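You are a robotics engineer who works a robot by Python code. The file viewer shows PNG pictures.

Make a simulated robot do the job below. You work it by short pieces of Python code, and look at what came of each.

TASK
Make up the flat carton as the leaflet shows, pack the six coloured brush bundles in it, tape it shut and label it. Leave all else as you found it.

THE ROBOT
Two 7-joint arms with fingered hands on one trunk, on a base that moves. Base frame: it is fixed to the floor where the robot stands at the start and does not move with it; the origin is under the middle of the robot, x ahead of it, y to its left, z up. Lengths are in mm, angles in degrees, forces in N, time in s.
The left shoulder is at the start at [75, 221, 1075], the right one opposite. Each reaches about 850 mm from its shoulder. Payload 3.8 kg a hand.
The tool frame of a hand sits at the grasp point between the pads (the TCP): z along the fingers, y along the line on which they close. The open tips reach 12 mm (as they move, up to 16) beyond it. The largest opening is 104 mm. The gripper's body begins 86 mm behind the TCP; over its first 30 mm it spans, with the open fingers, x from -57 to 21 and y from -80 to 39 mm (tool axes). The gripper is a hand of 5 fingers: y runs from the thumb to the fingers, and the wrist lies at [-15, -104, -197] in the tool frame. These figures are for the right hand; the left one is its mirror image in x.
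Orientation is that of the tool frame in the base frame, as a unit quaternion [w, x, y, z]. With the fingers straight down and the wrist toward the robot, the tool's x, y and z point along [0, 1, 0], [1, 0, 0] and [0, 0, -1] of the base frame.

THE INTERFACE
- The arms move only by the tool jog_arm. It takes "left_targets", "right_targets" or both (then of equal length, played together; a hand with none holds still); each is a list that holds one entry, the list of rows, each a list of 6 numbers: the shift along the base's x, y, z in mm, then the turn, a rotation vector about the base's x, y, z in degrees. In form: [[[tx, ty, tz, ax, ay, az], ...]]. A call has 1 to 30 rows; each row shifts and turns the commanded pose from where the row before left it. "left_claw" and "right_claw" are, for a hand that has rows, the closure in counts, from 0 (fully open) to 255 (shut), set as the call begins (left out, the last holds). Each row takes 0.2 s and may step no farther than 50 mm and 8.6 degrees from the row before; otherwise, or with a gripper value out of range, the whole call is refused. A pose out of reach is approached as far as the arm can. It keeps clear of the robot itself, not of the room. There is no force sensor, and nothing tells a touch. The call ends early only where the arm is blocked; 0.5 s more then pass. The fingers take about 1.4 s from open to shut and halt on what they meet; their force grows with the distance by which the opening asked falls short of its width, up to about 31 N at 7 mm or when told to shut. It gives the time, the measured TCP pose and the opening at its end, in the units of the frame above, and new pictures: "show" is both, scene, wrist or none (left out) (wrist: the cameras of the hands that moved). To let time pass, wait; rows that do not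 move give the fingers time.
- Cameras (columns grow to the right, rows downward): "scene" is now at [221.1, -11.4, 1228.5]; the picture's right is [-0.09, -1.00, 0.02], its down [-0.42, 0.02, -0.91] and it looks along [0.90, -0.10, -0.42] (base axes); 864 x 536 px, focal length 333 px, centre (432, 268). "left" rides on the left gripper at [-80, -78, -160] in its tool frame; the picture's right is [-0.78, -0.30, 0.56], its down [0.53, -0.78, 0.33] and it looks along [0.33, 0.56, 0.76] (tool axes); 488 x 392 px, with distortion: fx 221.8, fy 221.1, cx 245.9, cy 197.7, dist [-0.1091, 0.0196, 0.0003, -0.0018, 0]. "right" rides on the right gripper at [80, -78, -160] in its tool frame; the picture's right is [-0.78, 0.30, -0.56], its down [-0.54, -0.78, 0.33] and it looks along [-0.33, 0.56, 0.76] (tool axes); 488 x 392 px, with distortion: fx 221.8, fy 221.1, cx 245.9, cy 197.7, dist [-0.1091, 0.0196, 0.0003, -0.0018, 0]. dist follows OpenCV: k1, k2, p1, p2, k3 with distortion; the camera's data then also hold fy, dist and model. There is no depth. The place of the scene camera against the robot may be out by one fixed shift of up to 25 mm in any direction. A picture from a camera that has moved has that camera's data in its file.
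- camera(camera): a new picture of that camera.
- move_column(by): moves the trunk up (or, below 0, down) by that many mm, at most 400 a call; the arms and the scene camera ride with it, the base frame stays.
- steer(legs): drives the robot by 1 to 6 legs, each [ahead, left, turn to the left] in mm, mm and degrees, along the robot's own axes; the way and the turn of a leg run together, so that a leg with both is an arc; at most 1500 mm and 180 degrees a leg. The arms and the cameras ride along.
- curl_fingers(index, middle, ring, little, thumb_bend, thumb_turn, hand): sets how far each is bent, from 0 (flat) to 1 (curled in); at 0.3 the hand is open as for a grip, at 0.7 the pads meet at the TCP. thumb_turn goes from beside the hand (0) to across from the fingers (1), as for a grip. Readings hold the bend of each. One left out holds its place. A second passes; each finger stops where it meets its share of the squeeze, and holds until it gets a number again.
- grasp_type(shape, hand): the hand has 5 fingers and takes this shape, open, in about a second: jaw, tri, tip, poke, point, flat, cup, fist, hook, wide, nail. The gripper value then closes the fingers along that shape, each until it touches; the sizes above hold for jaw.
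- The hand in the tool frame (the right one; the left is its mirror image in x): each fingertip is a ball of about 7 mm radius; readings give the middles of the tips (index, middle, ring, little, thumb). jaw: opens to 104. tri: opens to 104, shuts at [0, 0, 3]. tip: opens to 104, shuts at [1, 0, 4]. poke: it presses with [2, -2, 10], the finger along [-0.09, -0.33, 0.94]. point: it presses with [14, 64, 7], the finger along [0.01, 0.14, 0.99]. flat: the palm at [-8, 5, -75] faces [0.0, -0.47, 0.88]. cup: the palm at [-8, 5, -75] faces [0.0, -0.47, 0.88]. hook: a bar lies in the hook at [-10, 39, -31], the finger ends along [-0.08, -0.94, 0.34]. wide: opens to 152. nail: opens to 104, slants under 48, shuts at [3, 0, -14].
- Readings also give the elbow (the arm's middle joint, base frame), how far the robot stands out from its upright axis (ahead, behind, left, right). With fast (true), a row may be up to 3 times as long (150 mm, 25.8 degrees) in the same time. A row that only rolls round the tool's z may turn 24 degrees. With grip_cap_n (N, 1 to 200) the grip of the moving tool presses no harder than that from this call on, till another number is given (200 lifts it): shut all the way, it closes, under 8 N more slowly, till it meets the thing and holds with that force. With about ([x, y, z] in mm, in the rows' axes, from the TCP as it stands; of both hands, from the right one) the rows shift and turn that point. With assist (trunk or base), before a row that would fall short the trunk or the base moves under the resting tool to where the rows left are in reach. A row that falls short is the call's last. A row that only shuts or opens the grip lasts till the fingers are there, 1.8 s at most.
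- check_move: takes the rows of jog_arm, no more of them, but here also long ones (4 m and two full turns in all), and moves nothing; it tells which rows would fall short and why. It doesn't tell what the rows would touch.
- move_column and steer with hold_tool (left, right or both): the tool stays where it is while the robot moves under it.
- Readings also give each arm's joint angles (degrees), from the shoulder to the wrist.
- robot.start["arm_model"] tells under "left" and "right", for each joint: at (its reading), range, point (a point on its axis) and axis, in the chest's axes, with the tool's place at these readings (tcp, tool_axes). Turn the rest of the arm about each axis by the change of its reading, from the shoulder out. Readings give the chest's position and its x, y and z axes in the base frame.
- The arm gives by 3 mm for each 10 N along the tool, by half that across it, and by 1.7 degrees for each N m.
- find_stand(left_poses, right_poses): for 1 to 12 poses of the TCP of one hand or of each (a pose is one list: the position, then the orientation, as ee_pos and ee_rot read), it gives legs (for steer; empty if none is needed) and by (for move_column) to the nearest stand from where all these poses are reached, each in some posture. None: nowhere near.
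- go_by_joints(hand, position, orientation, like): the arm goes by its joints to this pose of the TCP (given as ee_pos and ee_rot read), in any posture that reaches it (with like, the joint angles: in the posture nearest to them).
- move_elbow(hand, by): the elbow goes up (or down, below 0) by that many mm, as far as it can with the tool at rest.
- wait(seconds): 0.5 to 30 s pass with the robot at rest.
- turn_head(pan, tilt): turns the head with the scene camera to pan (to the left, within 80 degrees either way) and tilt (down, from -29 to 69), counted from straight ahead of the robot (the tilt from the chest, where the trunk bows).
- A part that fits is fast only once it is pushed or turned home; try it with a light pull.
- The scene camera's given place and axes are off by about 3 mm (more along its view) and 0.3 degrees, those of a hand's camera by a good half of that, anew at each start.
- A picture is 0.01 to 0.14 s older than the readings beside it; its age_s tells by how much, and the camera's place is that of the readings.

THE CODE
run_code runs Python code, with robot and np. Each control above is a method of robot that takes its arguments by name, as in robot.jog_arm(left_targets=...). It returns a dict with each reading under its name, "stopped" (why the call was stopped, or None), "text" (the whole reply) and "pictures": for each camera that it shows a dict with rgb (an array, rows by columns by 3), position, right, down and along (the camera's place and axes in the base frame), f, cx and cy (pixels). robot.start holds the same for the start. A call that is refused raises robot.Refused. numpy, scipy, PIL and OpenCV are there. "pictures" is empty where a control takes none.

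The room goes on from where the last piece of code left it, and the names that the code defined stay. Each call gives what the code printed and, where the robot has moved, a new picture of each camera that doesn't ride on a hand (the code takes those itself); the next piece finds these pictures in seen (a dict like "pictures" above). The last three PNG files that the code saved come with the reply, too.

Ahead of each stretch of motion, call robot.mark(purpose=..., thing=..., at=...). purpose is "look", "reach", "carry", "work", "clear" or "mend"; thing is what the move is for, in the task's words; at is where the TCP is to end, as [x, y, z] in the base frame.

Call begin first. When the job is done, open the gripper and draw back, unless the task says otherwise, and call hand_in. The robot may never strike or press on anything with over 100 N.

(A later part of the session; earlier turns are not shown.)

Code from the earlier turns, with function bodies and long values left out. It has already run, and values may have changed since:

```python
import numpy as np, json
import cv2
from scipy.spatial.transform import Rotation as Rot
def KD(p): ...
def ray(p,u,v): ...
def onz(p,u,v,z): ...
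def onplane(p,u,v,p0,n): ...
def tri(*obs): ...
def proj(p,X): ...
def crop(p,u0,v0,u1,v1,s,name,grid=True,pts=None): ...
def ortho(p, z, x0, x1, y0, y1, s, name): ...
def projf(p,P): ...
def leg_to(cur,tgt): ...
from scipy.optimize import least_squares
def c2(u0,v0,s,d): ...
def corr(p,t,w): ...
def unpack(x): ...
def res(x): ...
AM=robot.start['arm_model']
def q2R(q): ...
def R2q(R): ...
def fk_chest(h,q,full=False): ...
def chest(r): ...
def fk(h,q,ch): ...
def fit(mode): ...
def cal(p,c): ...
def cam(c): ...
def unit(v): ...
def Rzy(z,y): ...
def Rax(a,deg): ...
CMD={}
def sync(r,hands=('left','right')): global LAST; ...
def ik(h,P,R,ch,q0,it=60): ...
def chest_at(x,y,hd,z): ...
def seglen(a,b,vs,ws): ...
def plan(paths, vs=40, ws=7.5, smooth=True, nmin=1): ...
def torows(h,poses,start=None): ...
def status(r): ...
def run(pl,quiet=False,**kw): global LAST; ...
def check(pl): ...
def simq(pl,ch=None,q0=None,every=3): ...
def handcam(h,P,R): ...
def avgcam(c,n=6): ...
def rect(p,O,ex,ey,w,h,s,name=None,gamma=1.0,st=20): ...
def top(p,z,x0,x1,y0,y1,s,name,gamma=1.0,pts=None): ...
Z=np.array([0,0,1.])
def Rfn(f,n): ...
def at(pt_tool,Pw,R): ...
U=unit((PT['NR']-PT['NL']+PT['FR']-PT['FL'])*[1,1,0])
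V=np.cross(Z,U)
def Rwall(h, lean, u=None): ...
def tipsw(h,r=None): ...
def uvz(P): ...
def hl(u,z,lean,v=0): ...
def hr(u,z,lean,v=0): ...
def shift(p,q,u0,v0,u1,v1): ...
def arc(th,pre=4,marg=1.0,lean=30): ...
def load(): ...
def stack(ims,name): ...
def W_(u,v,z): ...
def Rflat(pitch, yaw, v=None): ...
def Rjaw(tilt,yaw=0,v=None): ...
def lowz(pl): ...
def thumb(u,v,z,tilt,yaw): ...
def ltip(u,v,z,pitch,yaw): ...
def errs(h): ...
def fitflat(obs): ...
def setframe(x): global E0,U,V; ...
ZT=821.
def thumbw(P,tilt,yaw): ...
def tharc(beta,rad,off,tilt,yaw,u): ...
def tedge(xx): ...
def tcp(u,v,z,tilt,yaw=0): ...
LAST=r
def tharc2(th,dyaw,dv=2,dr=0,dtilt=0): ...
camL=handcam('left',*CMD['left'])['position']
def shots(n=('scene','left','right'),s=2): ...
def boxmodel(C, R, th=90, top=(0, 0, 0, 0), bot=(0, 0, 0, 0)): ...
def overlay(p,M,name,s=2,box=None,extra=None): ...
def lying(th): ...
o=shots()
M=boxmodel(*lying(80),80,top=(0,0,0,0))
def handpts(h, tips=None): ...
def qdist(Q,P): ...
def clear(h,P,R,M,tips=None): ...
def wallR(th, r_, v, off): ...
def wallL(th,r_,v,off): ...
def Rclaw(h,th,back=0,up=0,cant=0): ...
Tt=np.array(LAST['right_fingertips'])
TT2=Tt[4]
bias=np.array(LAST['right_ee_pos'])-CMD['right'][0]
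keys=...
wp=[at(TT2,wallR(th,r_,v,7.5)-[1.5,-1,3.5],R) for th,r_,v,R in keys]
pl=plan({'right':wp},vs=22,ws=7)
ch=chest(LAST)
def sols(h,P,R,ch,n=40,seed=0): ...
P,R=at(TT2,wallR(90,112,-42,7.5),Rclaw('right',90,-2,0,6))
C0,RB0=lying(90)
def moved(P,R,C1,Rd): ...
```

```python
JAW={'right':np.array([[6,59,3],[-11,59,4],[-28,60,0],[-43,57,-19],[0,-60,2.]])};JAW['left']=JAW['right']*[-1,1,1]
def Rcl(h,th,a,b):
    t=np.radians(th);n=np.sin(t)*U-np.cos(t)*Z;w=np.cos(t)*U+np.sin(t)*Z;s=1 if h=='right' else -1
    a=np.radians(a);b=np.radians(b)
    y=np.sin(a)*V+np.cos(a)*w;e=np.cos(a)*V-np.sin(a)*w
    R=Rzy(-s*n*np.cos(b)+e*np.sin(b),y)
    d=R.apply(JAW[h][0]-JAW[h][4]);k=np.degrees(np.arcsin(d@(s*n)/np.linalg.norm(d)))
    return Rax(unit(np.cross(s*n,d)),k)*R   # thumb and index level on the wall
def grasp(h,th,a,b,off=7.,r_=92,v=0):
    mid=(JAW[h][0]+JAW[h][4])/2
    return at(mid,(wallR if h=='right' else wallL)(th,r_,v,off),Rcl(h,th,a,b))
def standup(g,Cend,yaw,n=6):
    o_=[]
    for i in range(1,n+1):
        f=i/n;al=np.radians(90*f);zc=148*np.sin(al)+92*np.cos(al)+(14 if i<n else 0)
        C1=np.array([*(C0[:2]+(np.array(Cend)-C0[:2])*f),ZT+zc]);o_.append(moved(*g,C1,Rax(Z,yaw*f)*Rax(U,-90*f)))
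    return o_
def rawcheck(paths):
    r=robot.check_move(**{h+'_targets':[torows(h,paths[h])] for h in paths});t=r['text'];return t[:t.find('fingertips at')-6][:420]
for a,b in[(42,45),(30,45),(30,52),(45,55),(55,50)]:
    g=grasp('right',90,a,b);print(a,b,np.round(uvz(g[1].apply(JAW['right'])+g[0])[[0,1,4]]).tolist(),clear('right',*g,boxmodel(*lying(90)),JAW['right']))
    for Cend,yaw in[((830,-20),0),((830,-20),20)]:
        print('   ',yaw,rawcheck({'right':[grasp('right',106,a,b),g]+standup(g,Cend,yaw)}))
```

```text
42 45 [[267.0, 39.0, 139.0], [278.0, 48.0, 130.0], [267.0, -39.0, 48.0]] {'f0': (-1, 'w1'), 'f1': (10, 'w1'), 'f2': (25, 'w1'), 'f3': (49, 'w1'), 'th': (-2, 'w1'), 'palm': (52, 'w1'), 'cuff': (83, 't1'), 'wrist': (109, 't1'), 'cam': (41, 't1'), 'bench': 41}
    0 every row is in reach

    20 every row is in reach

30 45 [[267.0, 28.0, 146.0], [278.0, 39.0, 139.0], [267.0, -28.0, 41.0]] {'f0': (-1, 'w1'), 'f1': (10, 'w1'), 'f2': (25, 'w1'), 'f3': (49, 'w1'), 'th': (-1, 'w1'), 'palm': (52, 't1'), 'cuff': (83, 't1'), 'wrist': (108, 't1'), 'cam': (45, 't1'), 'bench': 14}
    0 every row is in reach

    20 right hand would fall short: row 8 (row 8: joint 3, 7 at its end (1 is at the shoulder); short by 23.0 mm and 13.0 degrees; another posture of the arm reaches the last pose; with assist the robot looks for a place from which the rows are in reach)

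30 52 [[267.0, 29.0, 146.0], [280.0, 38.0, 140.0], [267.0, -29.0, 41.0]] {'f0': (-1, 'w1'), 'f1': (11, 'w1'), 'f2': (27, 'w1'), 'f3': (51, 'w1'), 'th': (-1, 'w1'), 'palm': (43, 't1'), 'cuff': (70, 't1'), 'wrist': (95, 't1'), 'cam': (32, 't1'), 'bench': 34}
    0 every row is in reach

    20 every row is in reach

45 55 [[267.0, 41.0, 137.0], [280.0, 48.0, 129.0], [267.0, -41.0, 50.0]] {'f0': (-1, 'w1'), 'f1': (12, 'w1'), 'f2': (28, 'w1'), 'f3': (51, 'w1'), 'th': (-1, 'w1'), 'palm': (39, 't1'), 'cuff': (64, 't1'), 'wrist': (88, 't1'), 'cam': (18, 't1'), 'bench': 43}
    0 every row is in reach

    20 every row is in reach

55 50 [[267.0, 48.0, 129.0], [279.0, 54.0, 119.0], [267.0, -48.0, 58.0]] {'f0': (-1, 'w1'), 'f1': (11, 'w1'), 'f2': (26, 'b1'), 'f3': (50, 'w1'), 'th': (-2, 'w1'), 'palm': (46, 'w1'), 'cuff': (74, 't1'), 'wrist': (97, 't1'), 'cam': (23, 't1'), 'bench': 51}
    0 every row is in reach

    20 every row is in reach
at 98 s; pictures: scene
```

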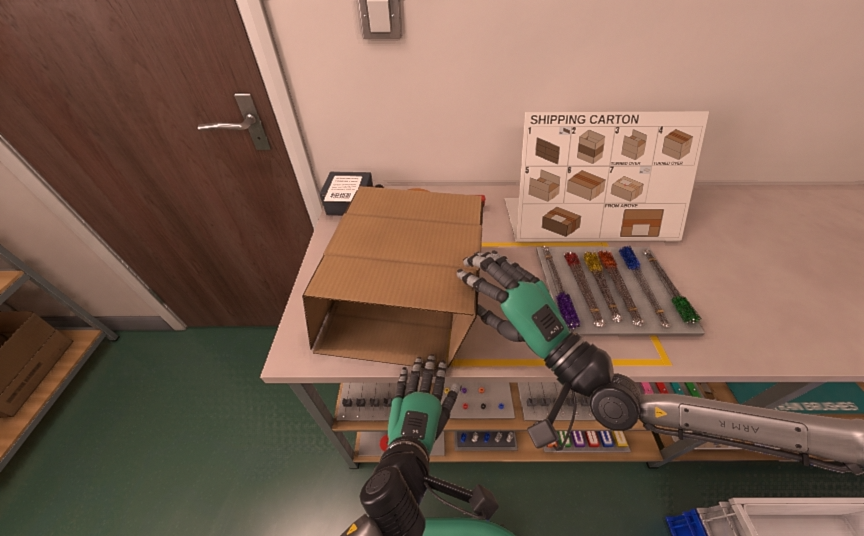

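```python
A_,B_=45,48
bR=np.array([1.5,-1,3.5])
keys=[(84,140,-100,Rcl('right',78,28,58)),(92,118,-70,Rcl('right',88,38,52)),(100,98,-44,Rcl('right',100,A_,B_))]
wp=[at(TT2,wallR(th,r_,v,7.)-bR,R) for th,r_,v,R in keys]
pl=plan({'right':wp},vs=16,ws=6)
for i,(P,R) in enumerate(pl['right']):
    t=uvz(R.apply(TT2)+P+bR)[0];th=np.degrees(np.arctan2(t[2]-1.5,t[0]-260)+np.arcsin(7./np.hypot(t[2]-1.5,t[0]-260)))
    print(i,t,round(th),clear('right',P+bR,R,boxmodel(*lying(th),th)),round(np.linalg.norm(handcam('right',P,R)['position']-camL)))
simq(pl,every=3)
g=grasp('right',90,A_,B_);print(rawcheck({'right':wp+[grasp('right',106,A_,B_),g]+standup(g,(830,-20),15)}))
gl=grasp('left',90,A_,B_)
up=(CMD['left'][0]+Z*35-V*30,CMD['left'][1]);mid=(gl[0]-U*40-V*190+Z*10,gl[1]);pre=(gl[0]-U*60,gl[1])
for Cend,yaw in[((830,-20),0),((830,-20),15),((860,-20),20)]:
    print(yaw,rawcheck({'left':[up,mid,pre,gl]+standup(gl,Cend,yaw)}))
simq({'left':[up,mid,pre,gl]+standup(gl,(830,-20),15)},every=1)
simq({'right':wp+[grasp('right',106,A_,B_),g]+standup(g,(830,-20),15)},every=1)
```

```text
0 [ 296.3 -108.3  146.3] 79 {'f0': (15, 't2'), 'f1': (25, 't2'), 'f2': (26, 't2'), 'f3': (40, 'w1'), 'th': (-2, 't1'), 'palm': (43, 't2'), 'cuff': (96, 't1'), 'wrist': (146, 't2'), 'cam': (120, 't2'), 'bench': 134} 107
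1 [ 294.1 -108.   145.6] 79 {'f0': (15, 't2'), 'f1': (24, 't2'), 'f2': (25, 'w1'), 'f3': (41, 'w1'), 'th': (-1, 't1'), 'palm': (43, 't2'), 'cuff': (96, 't1'), 'wrist': (146, 't2'), 'cam': (119, 't2'), 'bench': 131} 100
2 [ 291.7 -107.1  144.7] 80 {'f0': (15, 't2'), 'f1': (22, 't2'), 'f2': (25, 'w1'), 'f3': (44, 'w1'), 'th': (-1, 't1'), 'palm': (43, 't1'), 'cuff': (96, 't1'), 'wrist': (146, 't1'), 'cam': (118, 't2'), 'bench': 128} 94
3 [ 289.  -105.7  143.5] 81 {'f0': (13, 't2'), 'f1': (21, 't2'), 'f2': (27, 'w1'), 'f3': (47, 'w1'), 'th': (-2, 't1'), 'palm': (43, 't1'), 'cuff': (95, 't1'), 'wrist': (144, 't1'), 'cam': (116, 't2'), 'bench': 126} 91
4 [ 286.1 -103.7  142.2] 82 {'f0': (12, 't2'), 'f1': (21, 'w2'), 'f2': (30, 'w2'), 'f3': (51, 'w2'), 'th': (-1, 't1'), 'palm': (43, 't1'), 'cuff': (94, 't1'), 'wrist': (141, 't1'), 'cam': (114, 't2'), 'bench': 123} 89
5 [ 283.  -101.2  140.7] 83 {'f0': (11, 't2'), 'f1': (23, 'w1'), 'f2': (35, 'w1'), 'f3': (56, 'w1'), 'th': (-2, 't1'), 'palm': (43, 't1'), 'cuff': (91, 't1'), 'wrist': (136, 't1'), 'cam': (111, 't2'), 'bench': 120} 90
6 [280.  -97.3 137.9] 85 {'f0': (8, 't2'), 'f1': (21, 'w1'), 'f2': (34, 'w2'), 'f3': (57, 'w1'), 'th': (-2, 't1'), 'palm': (42, 't1'), 'cuff': (88, 't1'), 'wrist': (133, 't1'), 'cam': (106, 't2'), 'bench': 119} 97
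7 [273.5 -87.1 131.1] 87 {'f0': (-1, 'w1'), 'f1': (15, 'w2'), 'f2': (31, 'w1'), 'f3': (54, 'w1'), 'th': (-1, 't1'), 'palm': (42, 't1'), 'cuff': (83, 't1'), 'wrist': (128, 't1'), 'cam': (95, 't2'), 'bench': 116} 109
8 [265.6 -74.6 122.9] 91 {'f0': (-2, 'w1'), 'f1': (14, 'w1'), 'f2': (30, 'w1'), 'f3': (54, 'w1'), 'th': (-2, 't1'), 'palm': (45, 't1'), 'cuff': (80, 't1'), 'wrist': (122, 't1'), 'cam': (82, 't2'), 'bench': 111} 123
9 [259.7 -64.1 115.3] 94 {'f0': (-3, 'w1'), 'f1': (12, 'w1'), 'f2': (28, 'w1'), 'f3': (52, 'w1'), 'th': (-2, 't1'), 'palm': (46, 't1'), 'cuff': (77, 't1'), 'wrist': (117, 't1'), 'cam': (71, 't2'), 'bench': 104} 136
10 [254.6 -54.  107.4] 97 {'f0': (-5, 'w1'), 'f1': (10, 'w1'), 'f2': (26, 'w1'), 'f3': (50, 'w1'), 'th': (-1, 'w1'), 'palm': (47, 't1'), 'cuff': (76, 't1'), 'wrist': (113, 't1'), 'cam': (61, 't2'), 'bench': 100} 150
11 [249.9 -44.   99.2] 100 {'f0': (-6, 'w1'), 'f1': (8, 'w1'), 'f2': (24, 'w1'), 'f3': (48, 'w1'), 'th': (-2, 'w1'), 'palm': (47, 't1'), 'cuff': (77, 't1'), 'wrist': (111, 't1'), 'cam': (52, 't2'), 'bench': 92} 164
right 0 [ 38  58 -88 114 -92 -46 143] 0.0 elb [1330. -415. 1138.]
right 3 [ 32  50 -87 110 -89 -60 147] 0.0 elb [1304. -415. 1103.]
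right 6 [ 29  44 -84 106 -85 -67 150] 0.0 elb [1279. -415. 1078.]
right 9 [ 35  43 -83 104 -72 -52 144] 0.0 elb [1278. -393. 1089.]
right 11 [ 39  42 -83 102 -59 -45 134] 0.0 elb [1272. -374. 1097.]
every row is in reach

0 left hand would fall short: row 9, 10 (row 9: joint 3, 7 at its end (1 is at the shoulder); short by 11.0 mm and 14.0 degrees; another posture of the arm reaches the last pose; with assist the robot looks for a place from which the rows are in reach)
15 left hand would fall short: row 8, 9, 10 (row 8: joint 3, 7 at its end (1 is at the shoulder); short by 11.0 mm and 11.0 degrees; another posture of the arm reaches the last pose; with assist the robot looks for a place from which the rows are in reach)
20 left hand would fall short: row 8, 9, 10 (row 8: joint 3, 7 at its end (1 is at the shoulder); short by 19.0 mm and 15.0 degrees; another posture of the arm reaches the last pose; with assist the robot looks for a place from which the rows are in reach)
left 0 [-22  23 -46 121 -40 -54  55] 0.0 elb [ 557. -596. 1021.]
left 1 [-29  50   3  93  -9  46  80] 0.0 elb [ 428. -570. 1107.]
left 2 [ 23  36 -21  51 -27  52  92] 0.0 elb [ 492. -387. 1069.]
left 3 [ 17  35 -21  63 -27  42  91] 0.0 elb [ 498. -410. 1054.]
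left 4 [ 21  56 -37  86 -27  19 118] 0.0 elb [ 425. -419. 1122.]
left 5 [ 54  70 -76  96 -44  10 161] 0.0 elb [ 393. -393. 1211.]
left 6 [ 112   63 -140   99  -24    9  170] 0.0 elb [ 407. -351. 1315.]
left 7 [ 114   57 -145   92  -11   21  170] 25.3 elb [ 424. -330. 1329.]
left 8 [ 110   52 -145   84   -3   33  170] 53.4 elb [ 440. -309. 1319.]
left 9 [ 101   47 -145   75    5   41  170] 74.8 elb [ 458. -288. 1294.]
right 0 [ 27  43 -83 105 -88 -70 151] 0.0 elb [1275. -419. 1072.]
right 1 [ 33  43 -82 104 -76 -54 147] 0.0 elb [1278. -399. 1086.]
right 2 [ 39  42 -83 102 -59 -45 134] 0.0 elb [1272. -374. 1096.]
right 3 [ 43  38 -84  95 -54 -42 128] 0.0 elb [1258. -356. 1098.]
right 4 [ 33  40 -76  91 -79 -40 159] 0.0 elb [1264. -389. 1079.]
right 5 [ 48  50 -83 105 -40 -33 141] 0.0 elb [1304. -367. 1140.]
right 6 [ 69  54 -96 109  -3 -27 128] 0.0 elb [1319. -343. 1205.]
right 7 [  98   49 -121  106   35  -18  117] 0.0 elb [1307. -314. 1290.]
right 8 [  90   49 -106   96   90  -30   66] 0.0 elb [1304. -311. 1269.]
right 9 [  86   43 -100   83  109  -47   51] 0.0 elb [1281. -291. 1255.]
right 10 [ 81  32 -97  62 119 -63  43] 0.0 elb [1234. -264. 1232.]
at 98 s; pictures: scene
```

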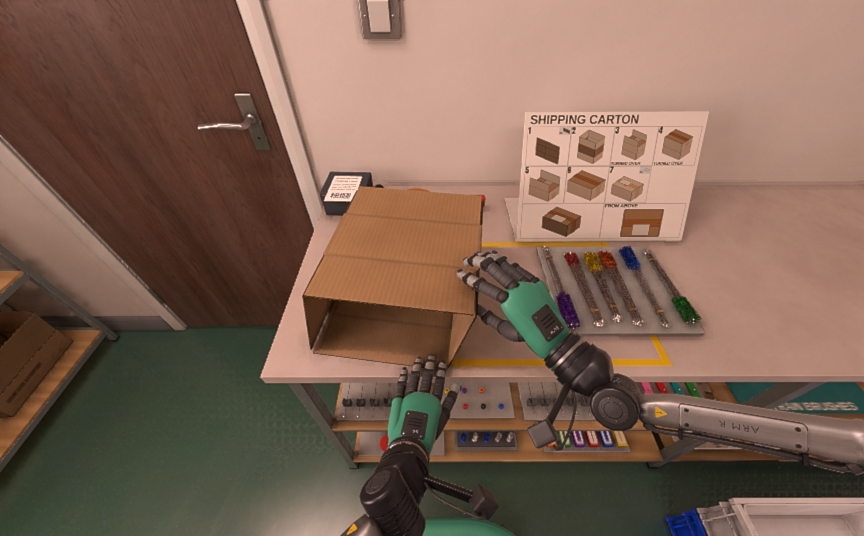

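```python
c0,Rl0=CMD['left']
print(uvz(c0))
def leftway(t1,t2,y2,z1=35,z2=75):
    k0=(c0+Z*22-V*8,Rl0)
    k1=(c0+Z*38-V*30-U*25,Rax(U,-8)*Rl0)
    k2=(W_(110,-240,z1),Rjaw(t1,5))
    k3=(W_(-60,-200,z2),Rjaw(t2,y2))
    k4=(gl[0]-U*85-V*70,Rot.from_rotvec(0.5*(gl[1]*Rjaw(t2,y2).inv()).as_rotvec())*Rjaw(t2,y2))
    return [k0,k1,k2,k3,k4,(gl[0]-U*55,gl[1])]
for t1,t2,y2 in[(10,10,-20),(5,0,-30),(0,-10,-30),(15,20,-30)]:
    w=leftway(t1,t2,y2)
    print(t1,t2,y2,rawcheck({'left':w+[gl]+standup(gl,(830,-20),15)}))
w=leftway(5,0,-30);simq(plan({'left':w+[gl]+standup(gl,(830,-20),15)}),every=3)
```

```text
[[ 236.7 -232.2  -45.9]]
10 10 -20 every row is in reach
5 0 -30 every row is in reach
0 -10 -30 every row is in reach
15 20 -30 left hand would fall short: row 11, 12, 13 (row 11: joint 3, 7 at its end (1 is at the shoulder); short by 11.0 mm and 11.0 degrees; another posture of the arm reaches the last pose; with assist the robot looks for a place from which the rows are in reach)
left 0 [-18  23 -45 119 -33 -56  51] 0.0 elb [ 559. -579. 1015.]
left 3 [-21  37 -31 133 -13 -62  47] 0.0 elb [ 490. -572. 1048.]
left 6 [-25  75 -11 129  29 -36  36] 0.0 elb [ 374. -510. 1196.]
left 9 [-16  78 -10 110  91 -30 -28] 0.0 elb [ 370. -490. 1213.]
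left 12 [  7  52 -10  83 109 -45 -55] 0.0 elb [ 429. -455. 1102.]
left 15 [ 19  34  -4  59 122 -54 -73] 0.0 elb [ 497. -402. 1058.]
left 18 [ 14  24  -2  66 125 -47 -74] 0.0 elb [ 538. -419. 1028.]
left 21 [ 15  52 -23  93 104 -25 -13] 0.0 elb [ 432. -431. 1107.]
left 24 [ 28  59 -33  99  83 -41  31] 0.0 elb [ 413. -406. 1149.]
left 27 [ 39  55 -38  94  83 -63  47] 0.0 elb [ 427. -373. 1153.]
left 30 [ 44  48 -43  81  86 -78  54] 0.0 elb [ 456. -342. 1142.]
at 98 s; pictures: scene
```

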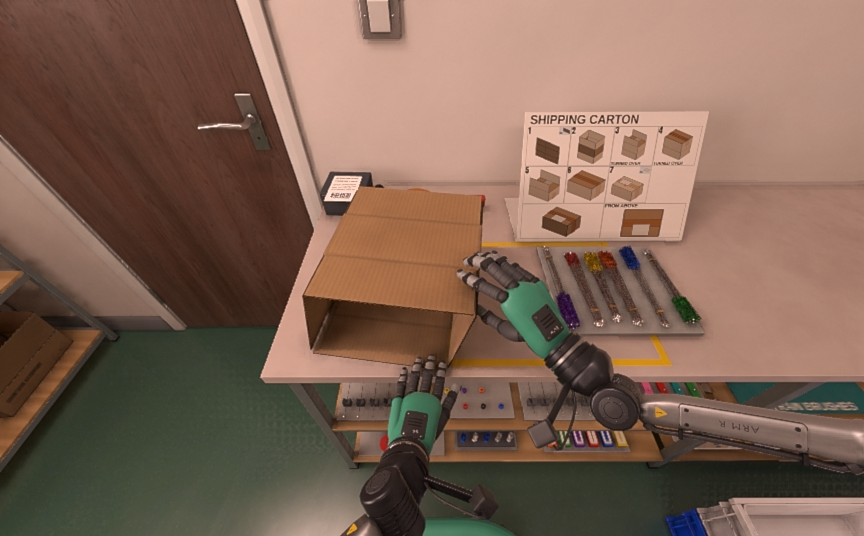

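```python
keys=[(85,139,-94,Rcl('right',79,26,53)),(92,118,-68,Rcl('right',87,38,50)),(100,98,-42,Rcl('right',97,A_,B_))]
wp=[at(TT2,wallR(th,r_,v,7.)-bR,R) for th,r_,v,R in keys]
pl=plan({'right':wp},vs=16,ws=6)
print([round(np.linalg.norm(handcam('right',P,R)['position']-camL)) for P,R in pl['right']])
gR=grasp('right',106,A_,B_)
robot.mark(purpose='reach',thing='carton',at=[float(v) for v in gR[0]])
r=run(pl)
if not r['stopped']:
    r=run(plan({'right':[(gR[0]-bR,gR[1])]},vs=8,ws=4,nmin=3),right_claw=50)
print(np.array(r['right_fingertips']));print(uvz(tipsw('right')))
o=shots()
M=boxmodel(*lying(108),108)
overlay(o['scene'],M,'s.png',4,(220,160,540,400));overlay(o['right'],M,'r.png',2)
```

```text
[107, 100, 94, 89, 87, 88, 103, 119, 135, 149, 164]
t 100.9 stopped: None
  left [ 860.4 -222.3  782.9] err [1.5 3.3 7.8] [ 2.  -0.1 -0.2] w 0.0 bend [0.0, 0.0, 0.0, 0.02, 0.7, 0.0] q [-17  20 -45 112 -41 -49  57] elb [ 571. -576. 1009.]
  right [907.2 -27.3 933.8] err [ 1.2 -1.1  3.5] [-0.2 -0.3  0.2] w 49.5 bend [0.37, 0.3, 0.3, 0.31, 0.6, 1.0] q [ 40  42 -84 102 -61 -45 139] elb [1276. -371. 1097.]
t 102.5 stopped: None
  left [ 861.  -220.8  783.5] err [2.1 4.8 8.4] [ 1.8 -0.1 -0.1] w 95.8 bend [0.01, 0.0, 0.0, 0.02, 0.7, 0.0] q [-17  20 -45 112 -41 -49  57] elb [ 572. -574. 1010.]
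  right [907.    3.4 914.1] err [2.5 0.2 3.5] [-0.1  0.1  0.1] w 73.7 bend [0.42, 0.4, 0.38, 0.4, 0.43, 1.0] q [ 44  38 -85  95 -54 -42 128] elb [1258. -355. 1103.]
[[  4.8  43.4   4.8]
 [-10.2  45.7   4. ]
 [-27.2  48.7   0.2]
 [-41.   46.8 -13.9]
 [ -0.3 -36.4   4. ]]
[[232.7  32.8 121.1]
 [245.5  40.8 119.1]
 [261.3  48.5 119.1]
 [280.5  45.8 123.4]
 [249.7 -21.8  65.2]]
at 103 s; pictures: scene, l.png, s.png, r.png
```

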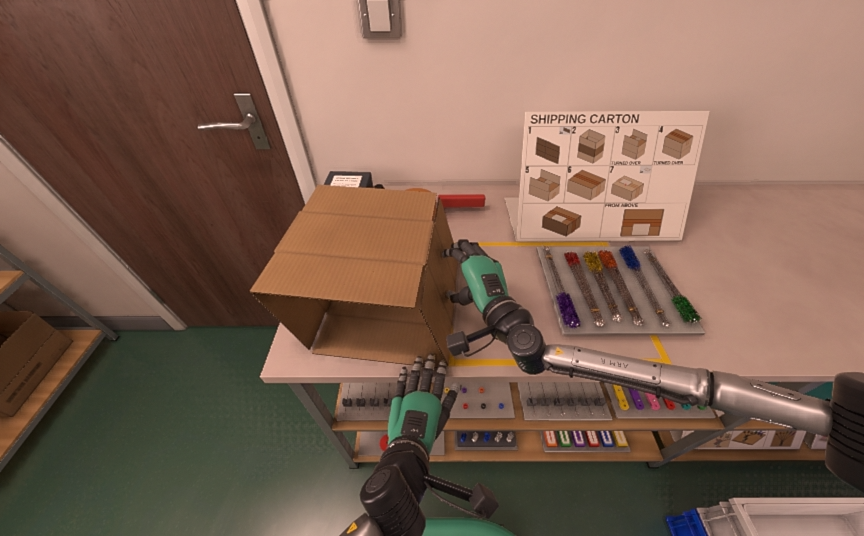

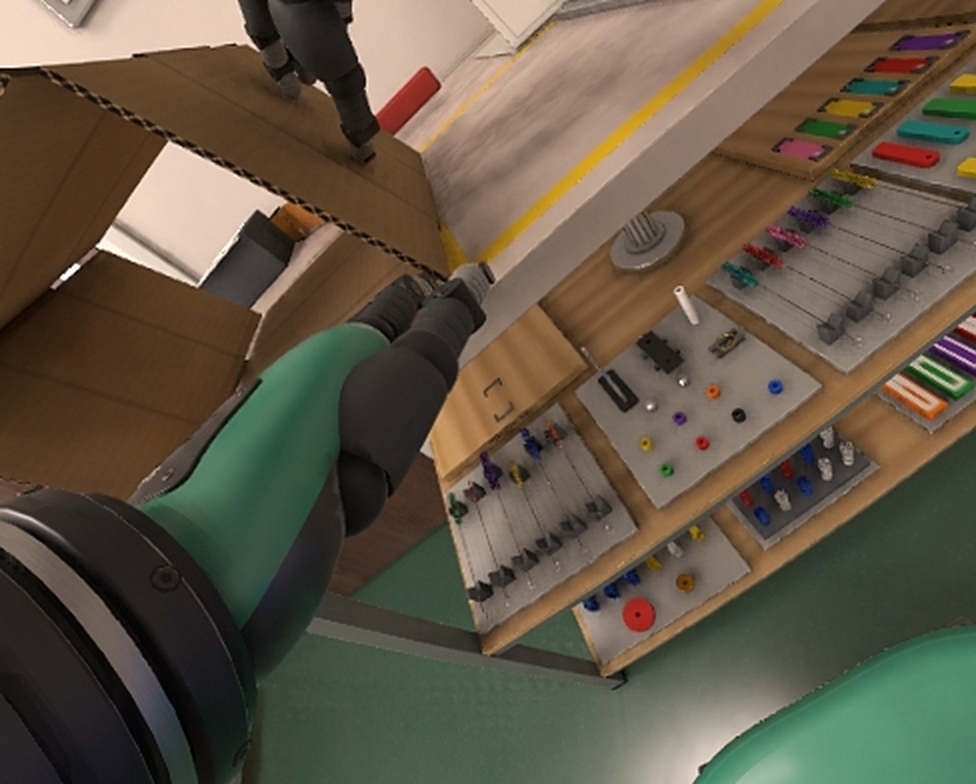

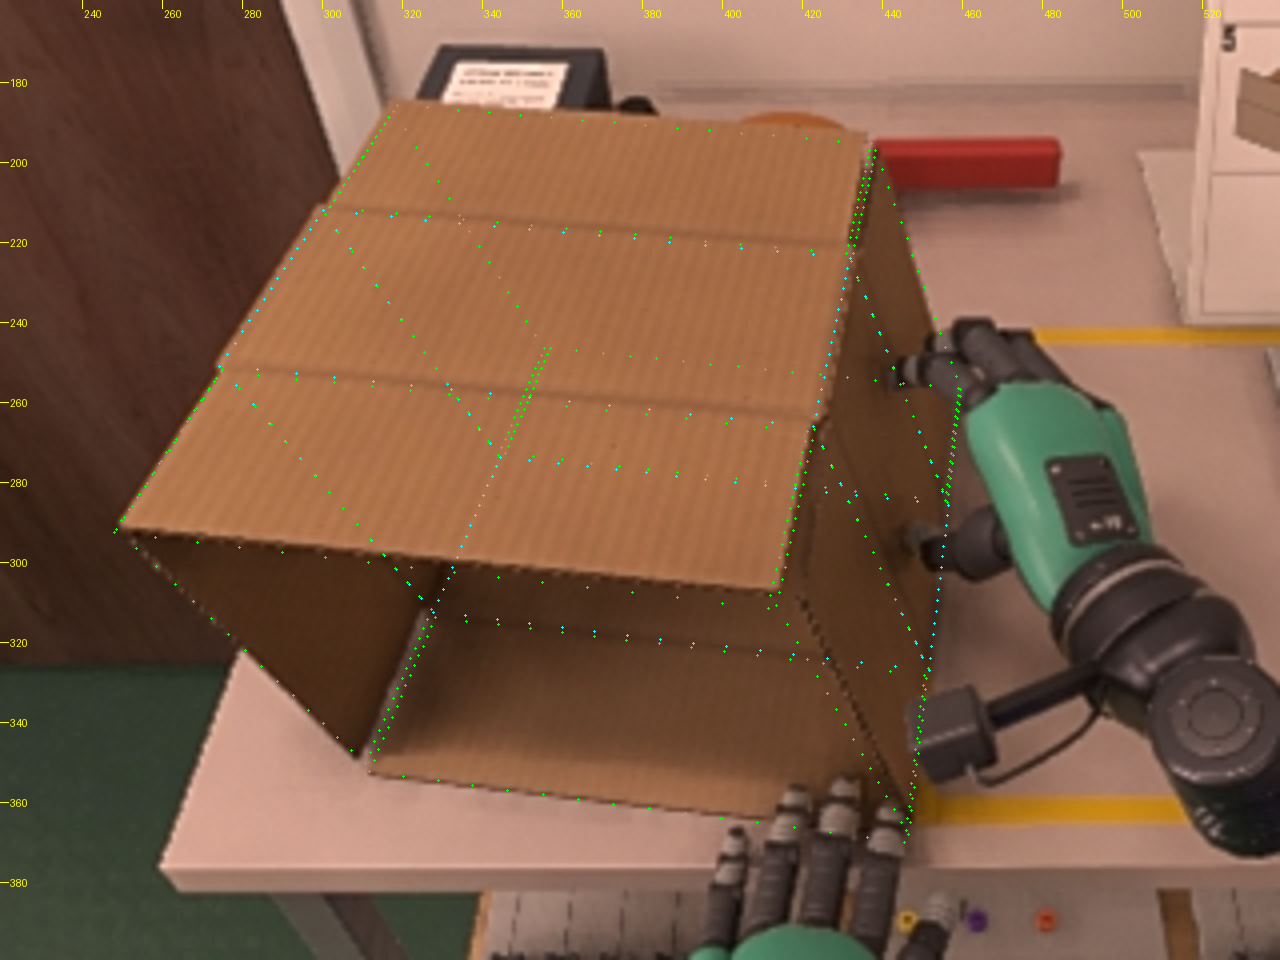

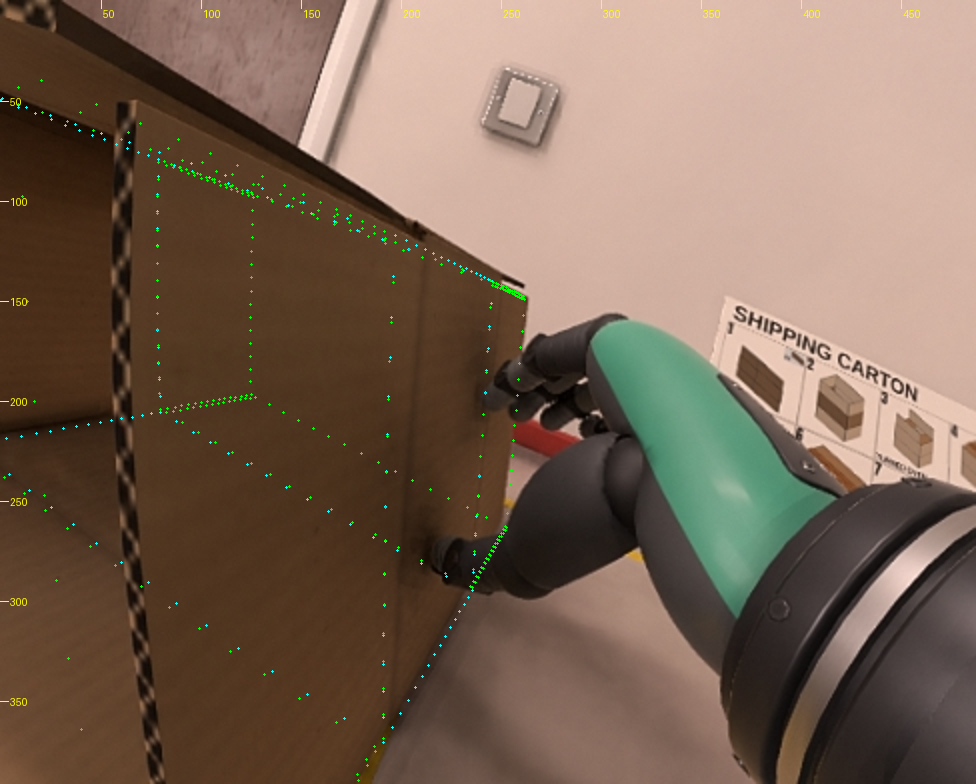

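```python
Tt=np.array(LAST['right_fingertips']);thw=CMD['right'][1].apply(Tt[4])+CMD['right'][0]
Rn=Rax(V,-3.5)*CMD['right'][1];gr2=at(Tt[4],thw,Rn)
print(uvz(Rn.apply(Tt)+gr2[0]+[2.5,0.2,3.5])[[0,4]])
robot.mark(purpose='reach',thing='carton',at=[float(v) for v in gl[0]])
r=run(plan({'right':[gr2,gr2,gr2],'left':[(c0,Rl0),(c0+Z*13-U*4,Rl0),(c0+Z*19-U*12-V*4,Rl0)]},vs=5,ws=2.5))
print(uvz(tipsw('left')))
o=shots()
M=boxmodel(*lying(109),109)
overlay(o['scene'],M,'s.png',4,(220,160,540,400))
```

```text
[[229.3  32.8 120. ]
 [249.7 -21.7  65.2]]
t 104.4 stopped: None
  left [ 848.  -226.5  795.2] err [1.6 1.1 1.1] [ 0.1  0.1 -0.2] w 0.0 bend [0.01, 0.05, 0.0, 0.02, 0.7, 0.0] q [-18  23 -44 117 -36 -52  54] elb [ 557. -578. 1013.]
  right [905.3   3.9 914.3] err [2.5 0.4 4. ] [ 0.2 -0.2  0.1] w 83.4 bend [0.38, 0.38, 0.38, 0.4, 0.38, 0.98] q [ 45  38 -85  96 -49 -42 122] elb [1258. -348. 1102.]
[[ 238.4 -147.    14.2]
 [ 217.7 -140.2    7.7]
 [ 194.6 -143.6   18.3]
 [ 171.5 -169.8   21.7]
 [ 266.8 -189.3   32.7]]
at 104 s; pictures: scene, l.png, r.png, s.png
```

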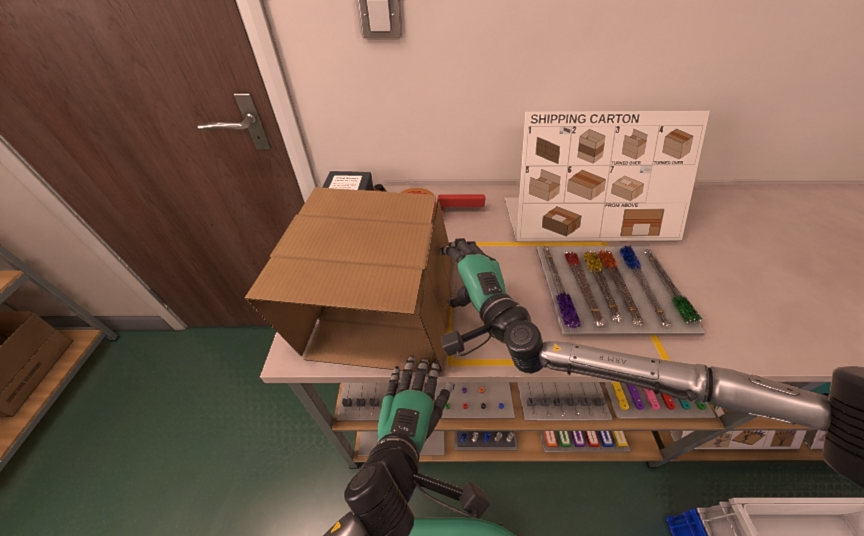

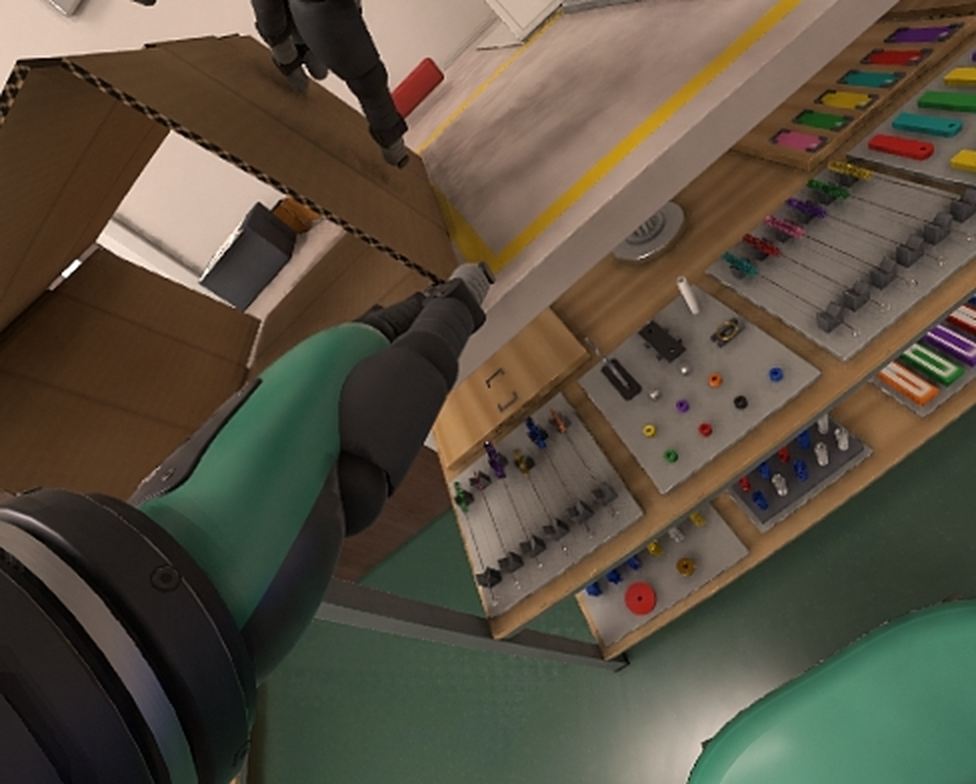

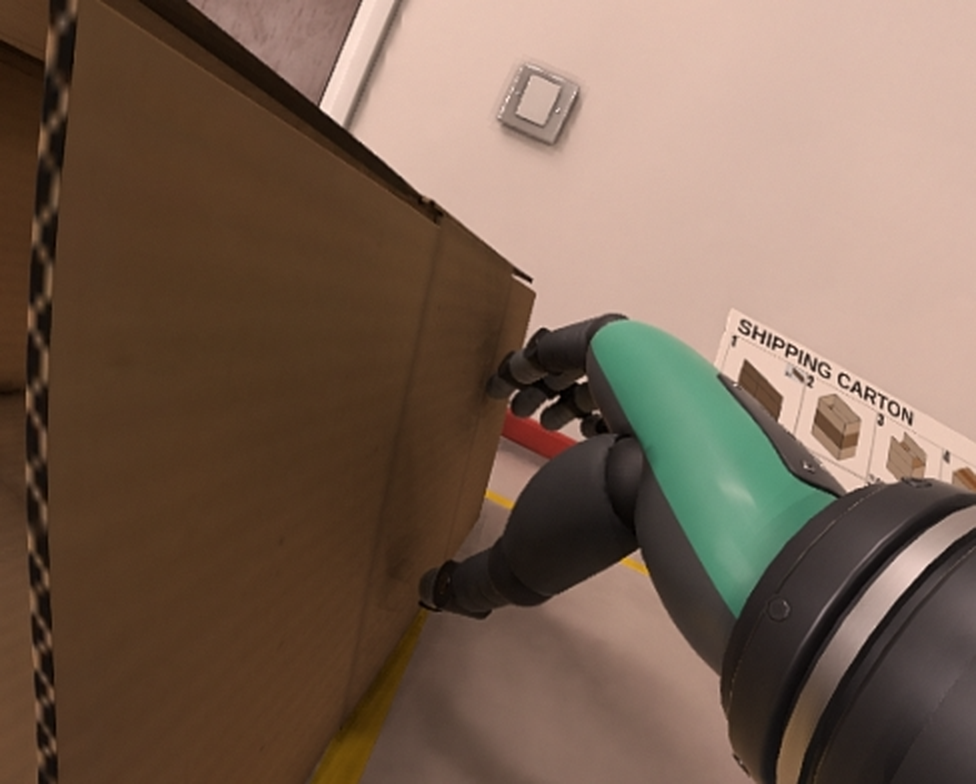

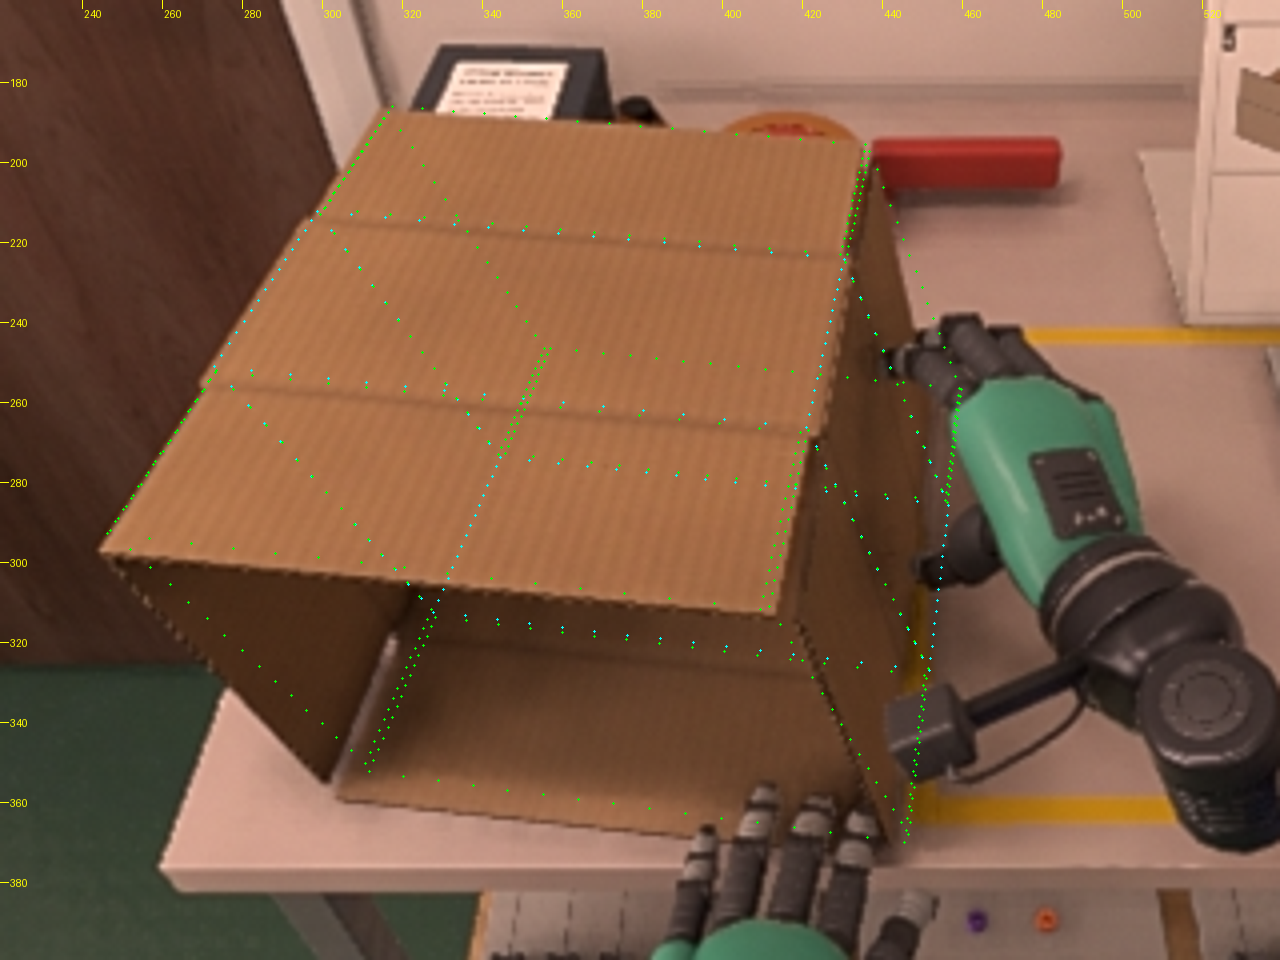

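```python
c1=CMD['left'][0]
r=run(plan({'left':[(c1+Z*16,Rl0)]},vs=6,ws=2.5))
print(uvz(tipsw('left')));print(uvz(tipsw('right')));print(np.array(r['right_fingertips']))
o=shots()
def fitlying(p,obs,x0):
    # obs: list of (key,corner,u,v)
    def mod(x):
        e=np.array([x[0],x[1],821.]);u=Rax(Z,x[2]).apply([1,0,0]);v=np.cross(Z,u);a=np.radians(x[3])
        return boxmodel(e+u*(130+90*np.cos(a))+Z*(1.5+90*np.sin(a)),Rot.from_matrix(np.array([u,Z,-v]).T),x[3])
    f=lambda x:(np.array(projf(p,np.array([mod(x)[k][c] for k,c,_,_ in obs])))-np.array([[u,v] for _,_,u,v in obs])).ravel()
    s=least_squares(f,x0);print(s.x,s.fun);return s.x,mod(s.x)
overlay(o['scene'],{},'s.png',4,(220,160,540,400))
```

```text
t 105.5 stopped: None
  left [ 846.5 -227.8  812.1] err [ 0.1 -0.2  2. ] [-0.3  0.2 -0.1] w 0.0 bend [0.01, 0.0, 0.0, 0.02, 0.7, 0.0] q [-18  23 -44 120 -34 -54  52] elb [ 556. -575. 1015.]
  right [905.3   4.3 914.1] err [2.5 0.8 3.8] [ 0.2 -0.2 -0. ] w 83.8 bend [0.38, 0.38, 0.38, 0.4, 0.38, 0.98] q [ 45  38 -85  96 -49 -42 122] elb [1258. -348. 1102.]
[[ 236.9 -148.2   30.4]
 [ 215.4 -136.4   31.3]
 [ 193.2 -144.9   34.4]
 [ 170.8 -169.9   38.2]
 [ 265.5 -190.2   49.2]]
[[227.6  36.1 125.5]
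 [242.3  42.9 120.1]
 [257.9  48.9 120.3]
 [276.8  47.6 126.1]
 [252.4 -30.   57.8]]
[[  5.9  49.2   3.5]
 [-11.   47.4   4.3]
 [-27.2  48.7   0.2]
 [-41.7  48.  -13.2]
 [ -0.3 -48.4   3.1]]
at 107 s; pictures: scene, l.png, r.png, s.png
```

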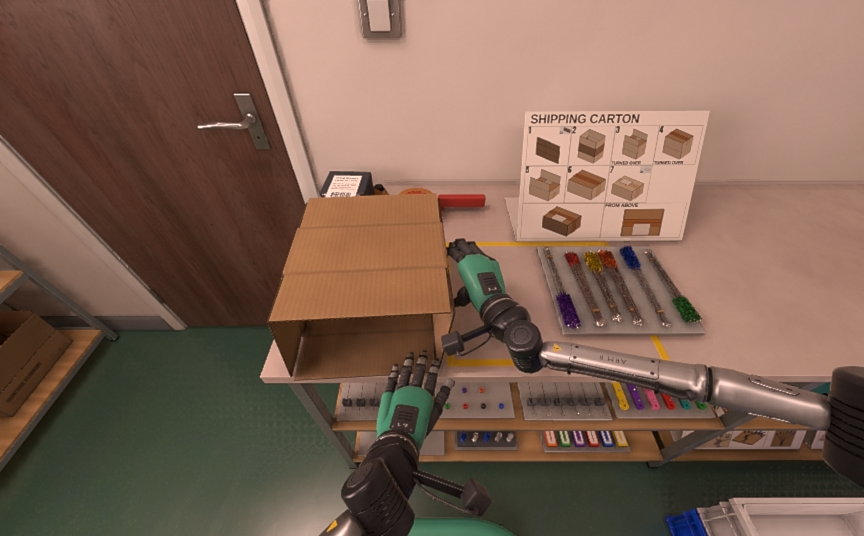

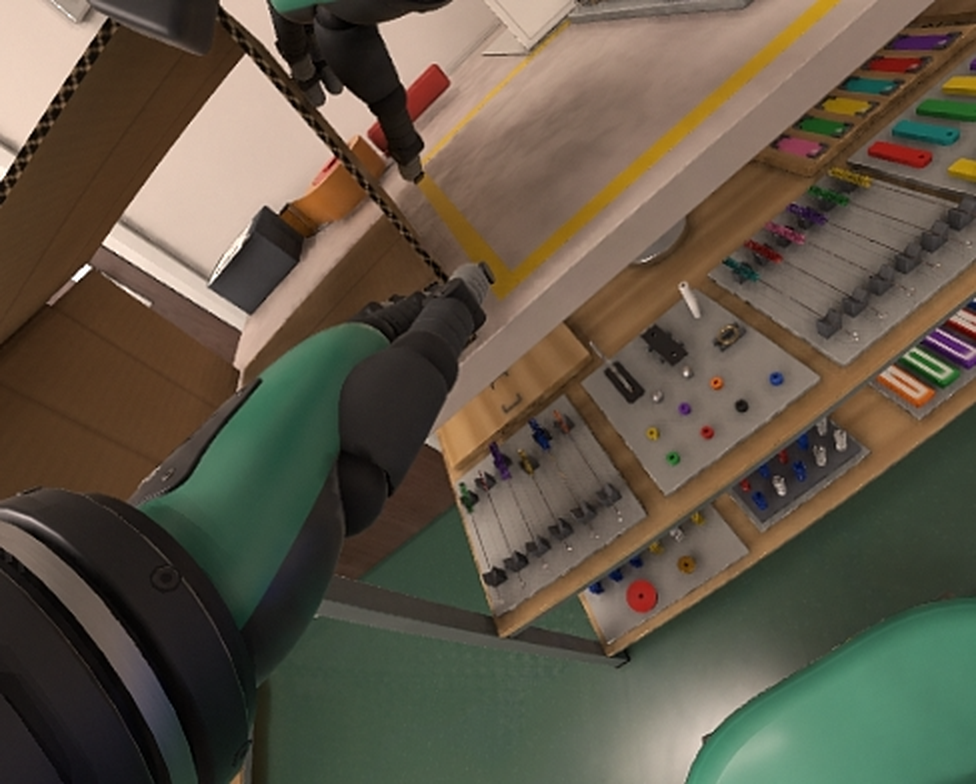

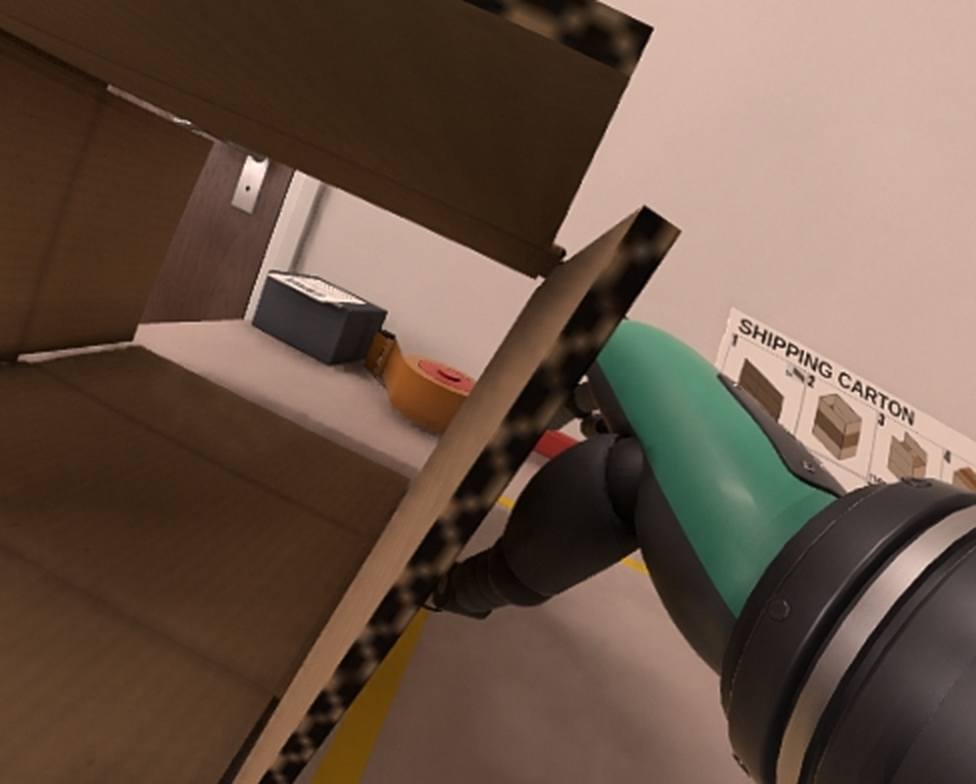

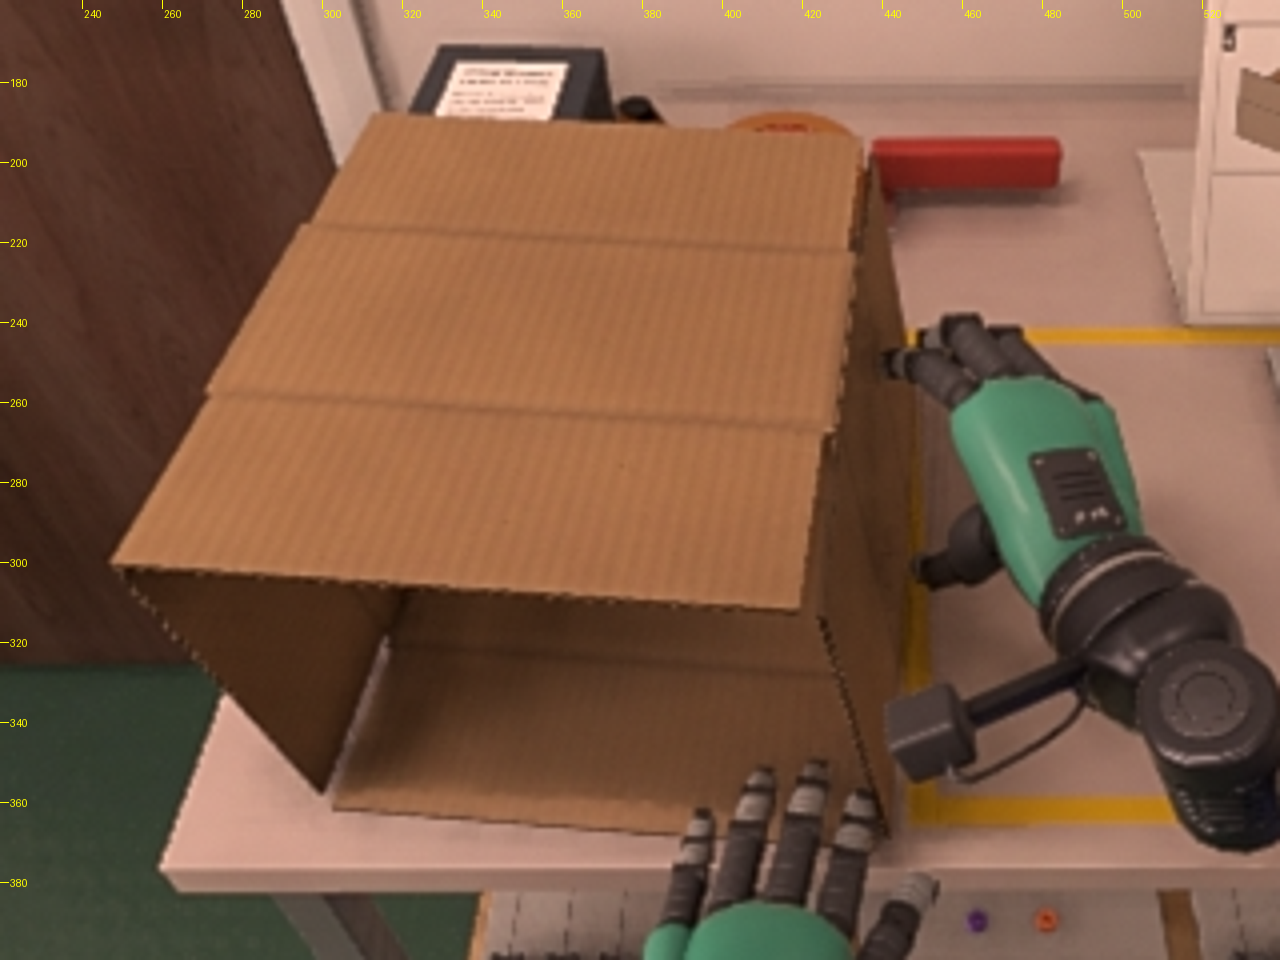

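```python
def diffpx(a,b,box=(250,180,470,390)):
    f=lambda p:cv2.GaussianBlur(p['rgb'][box[1]:box[3],box[0]:box[2]].astype(np.float32).mean(2),(5,5),0)
    A,Bb=f(a),f(b);Bb*=A.mean()/Bb.mean();return int((np.abs(A-Bb)>18).sum())
p1=robot.camera(camera='scene')['pictures']['scene'];d=diffpx(p1,seen['scene']);print('diff',d)
if d>150:
    robot.mark(purpose='mend',thing='carton',at=[float(v) for v in CMD['left'][0]-Z*30])
    r=run(plan({'left':[(CMD['left'][0]-Z*30,Rl0)]},vs=16))
o=shots()
overlay(o['scene'],{},'s.png',4,(220,160,540,400))
```

```text
diff 0
at 107 s; pictures: l.png, r.png, s.png
```

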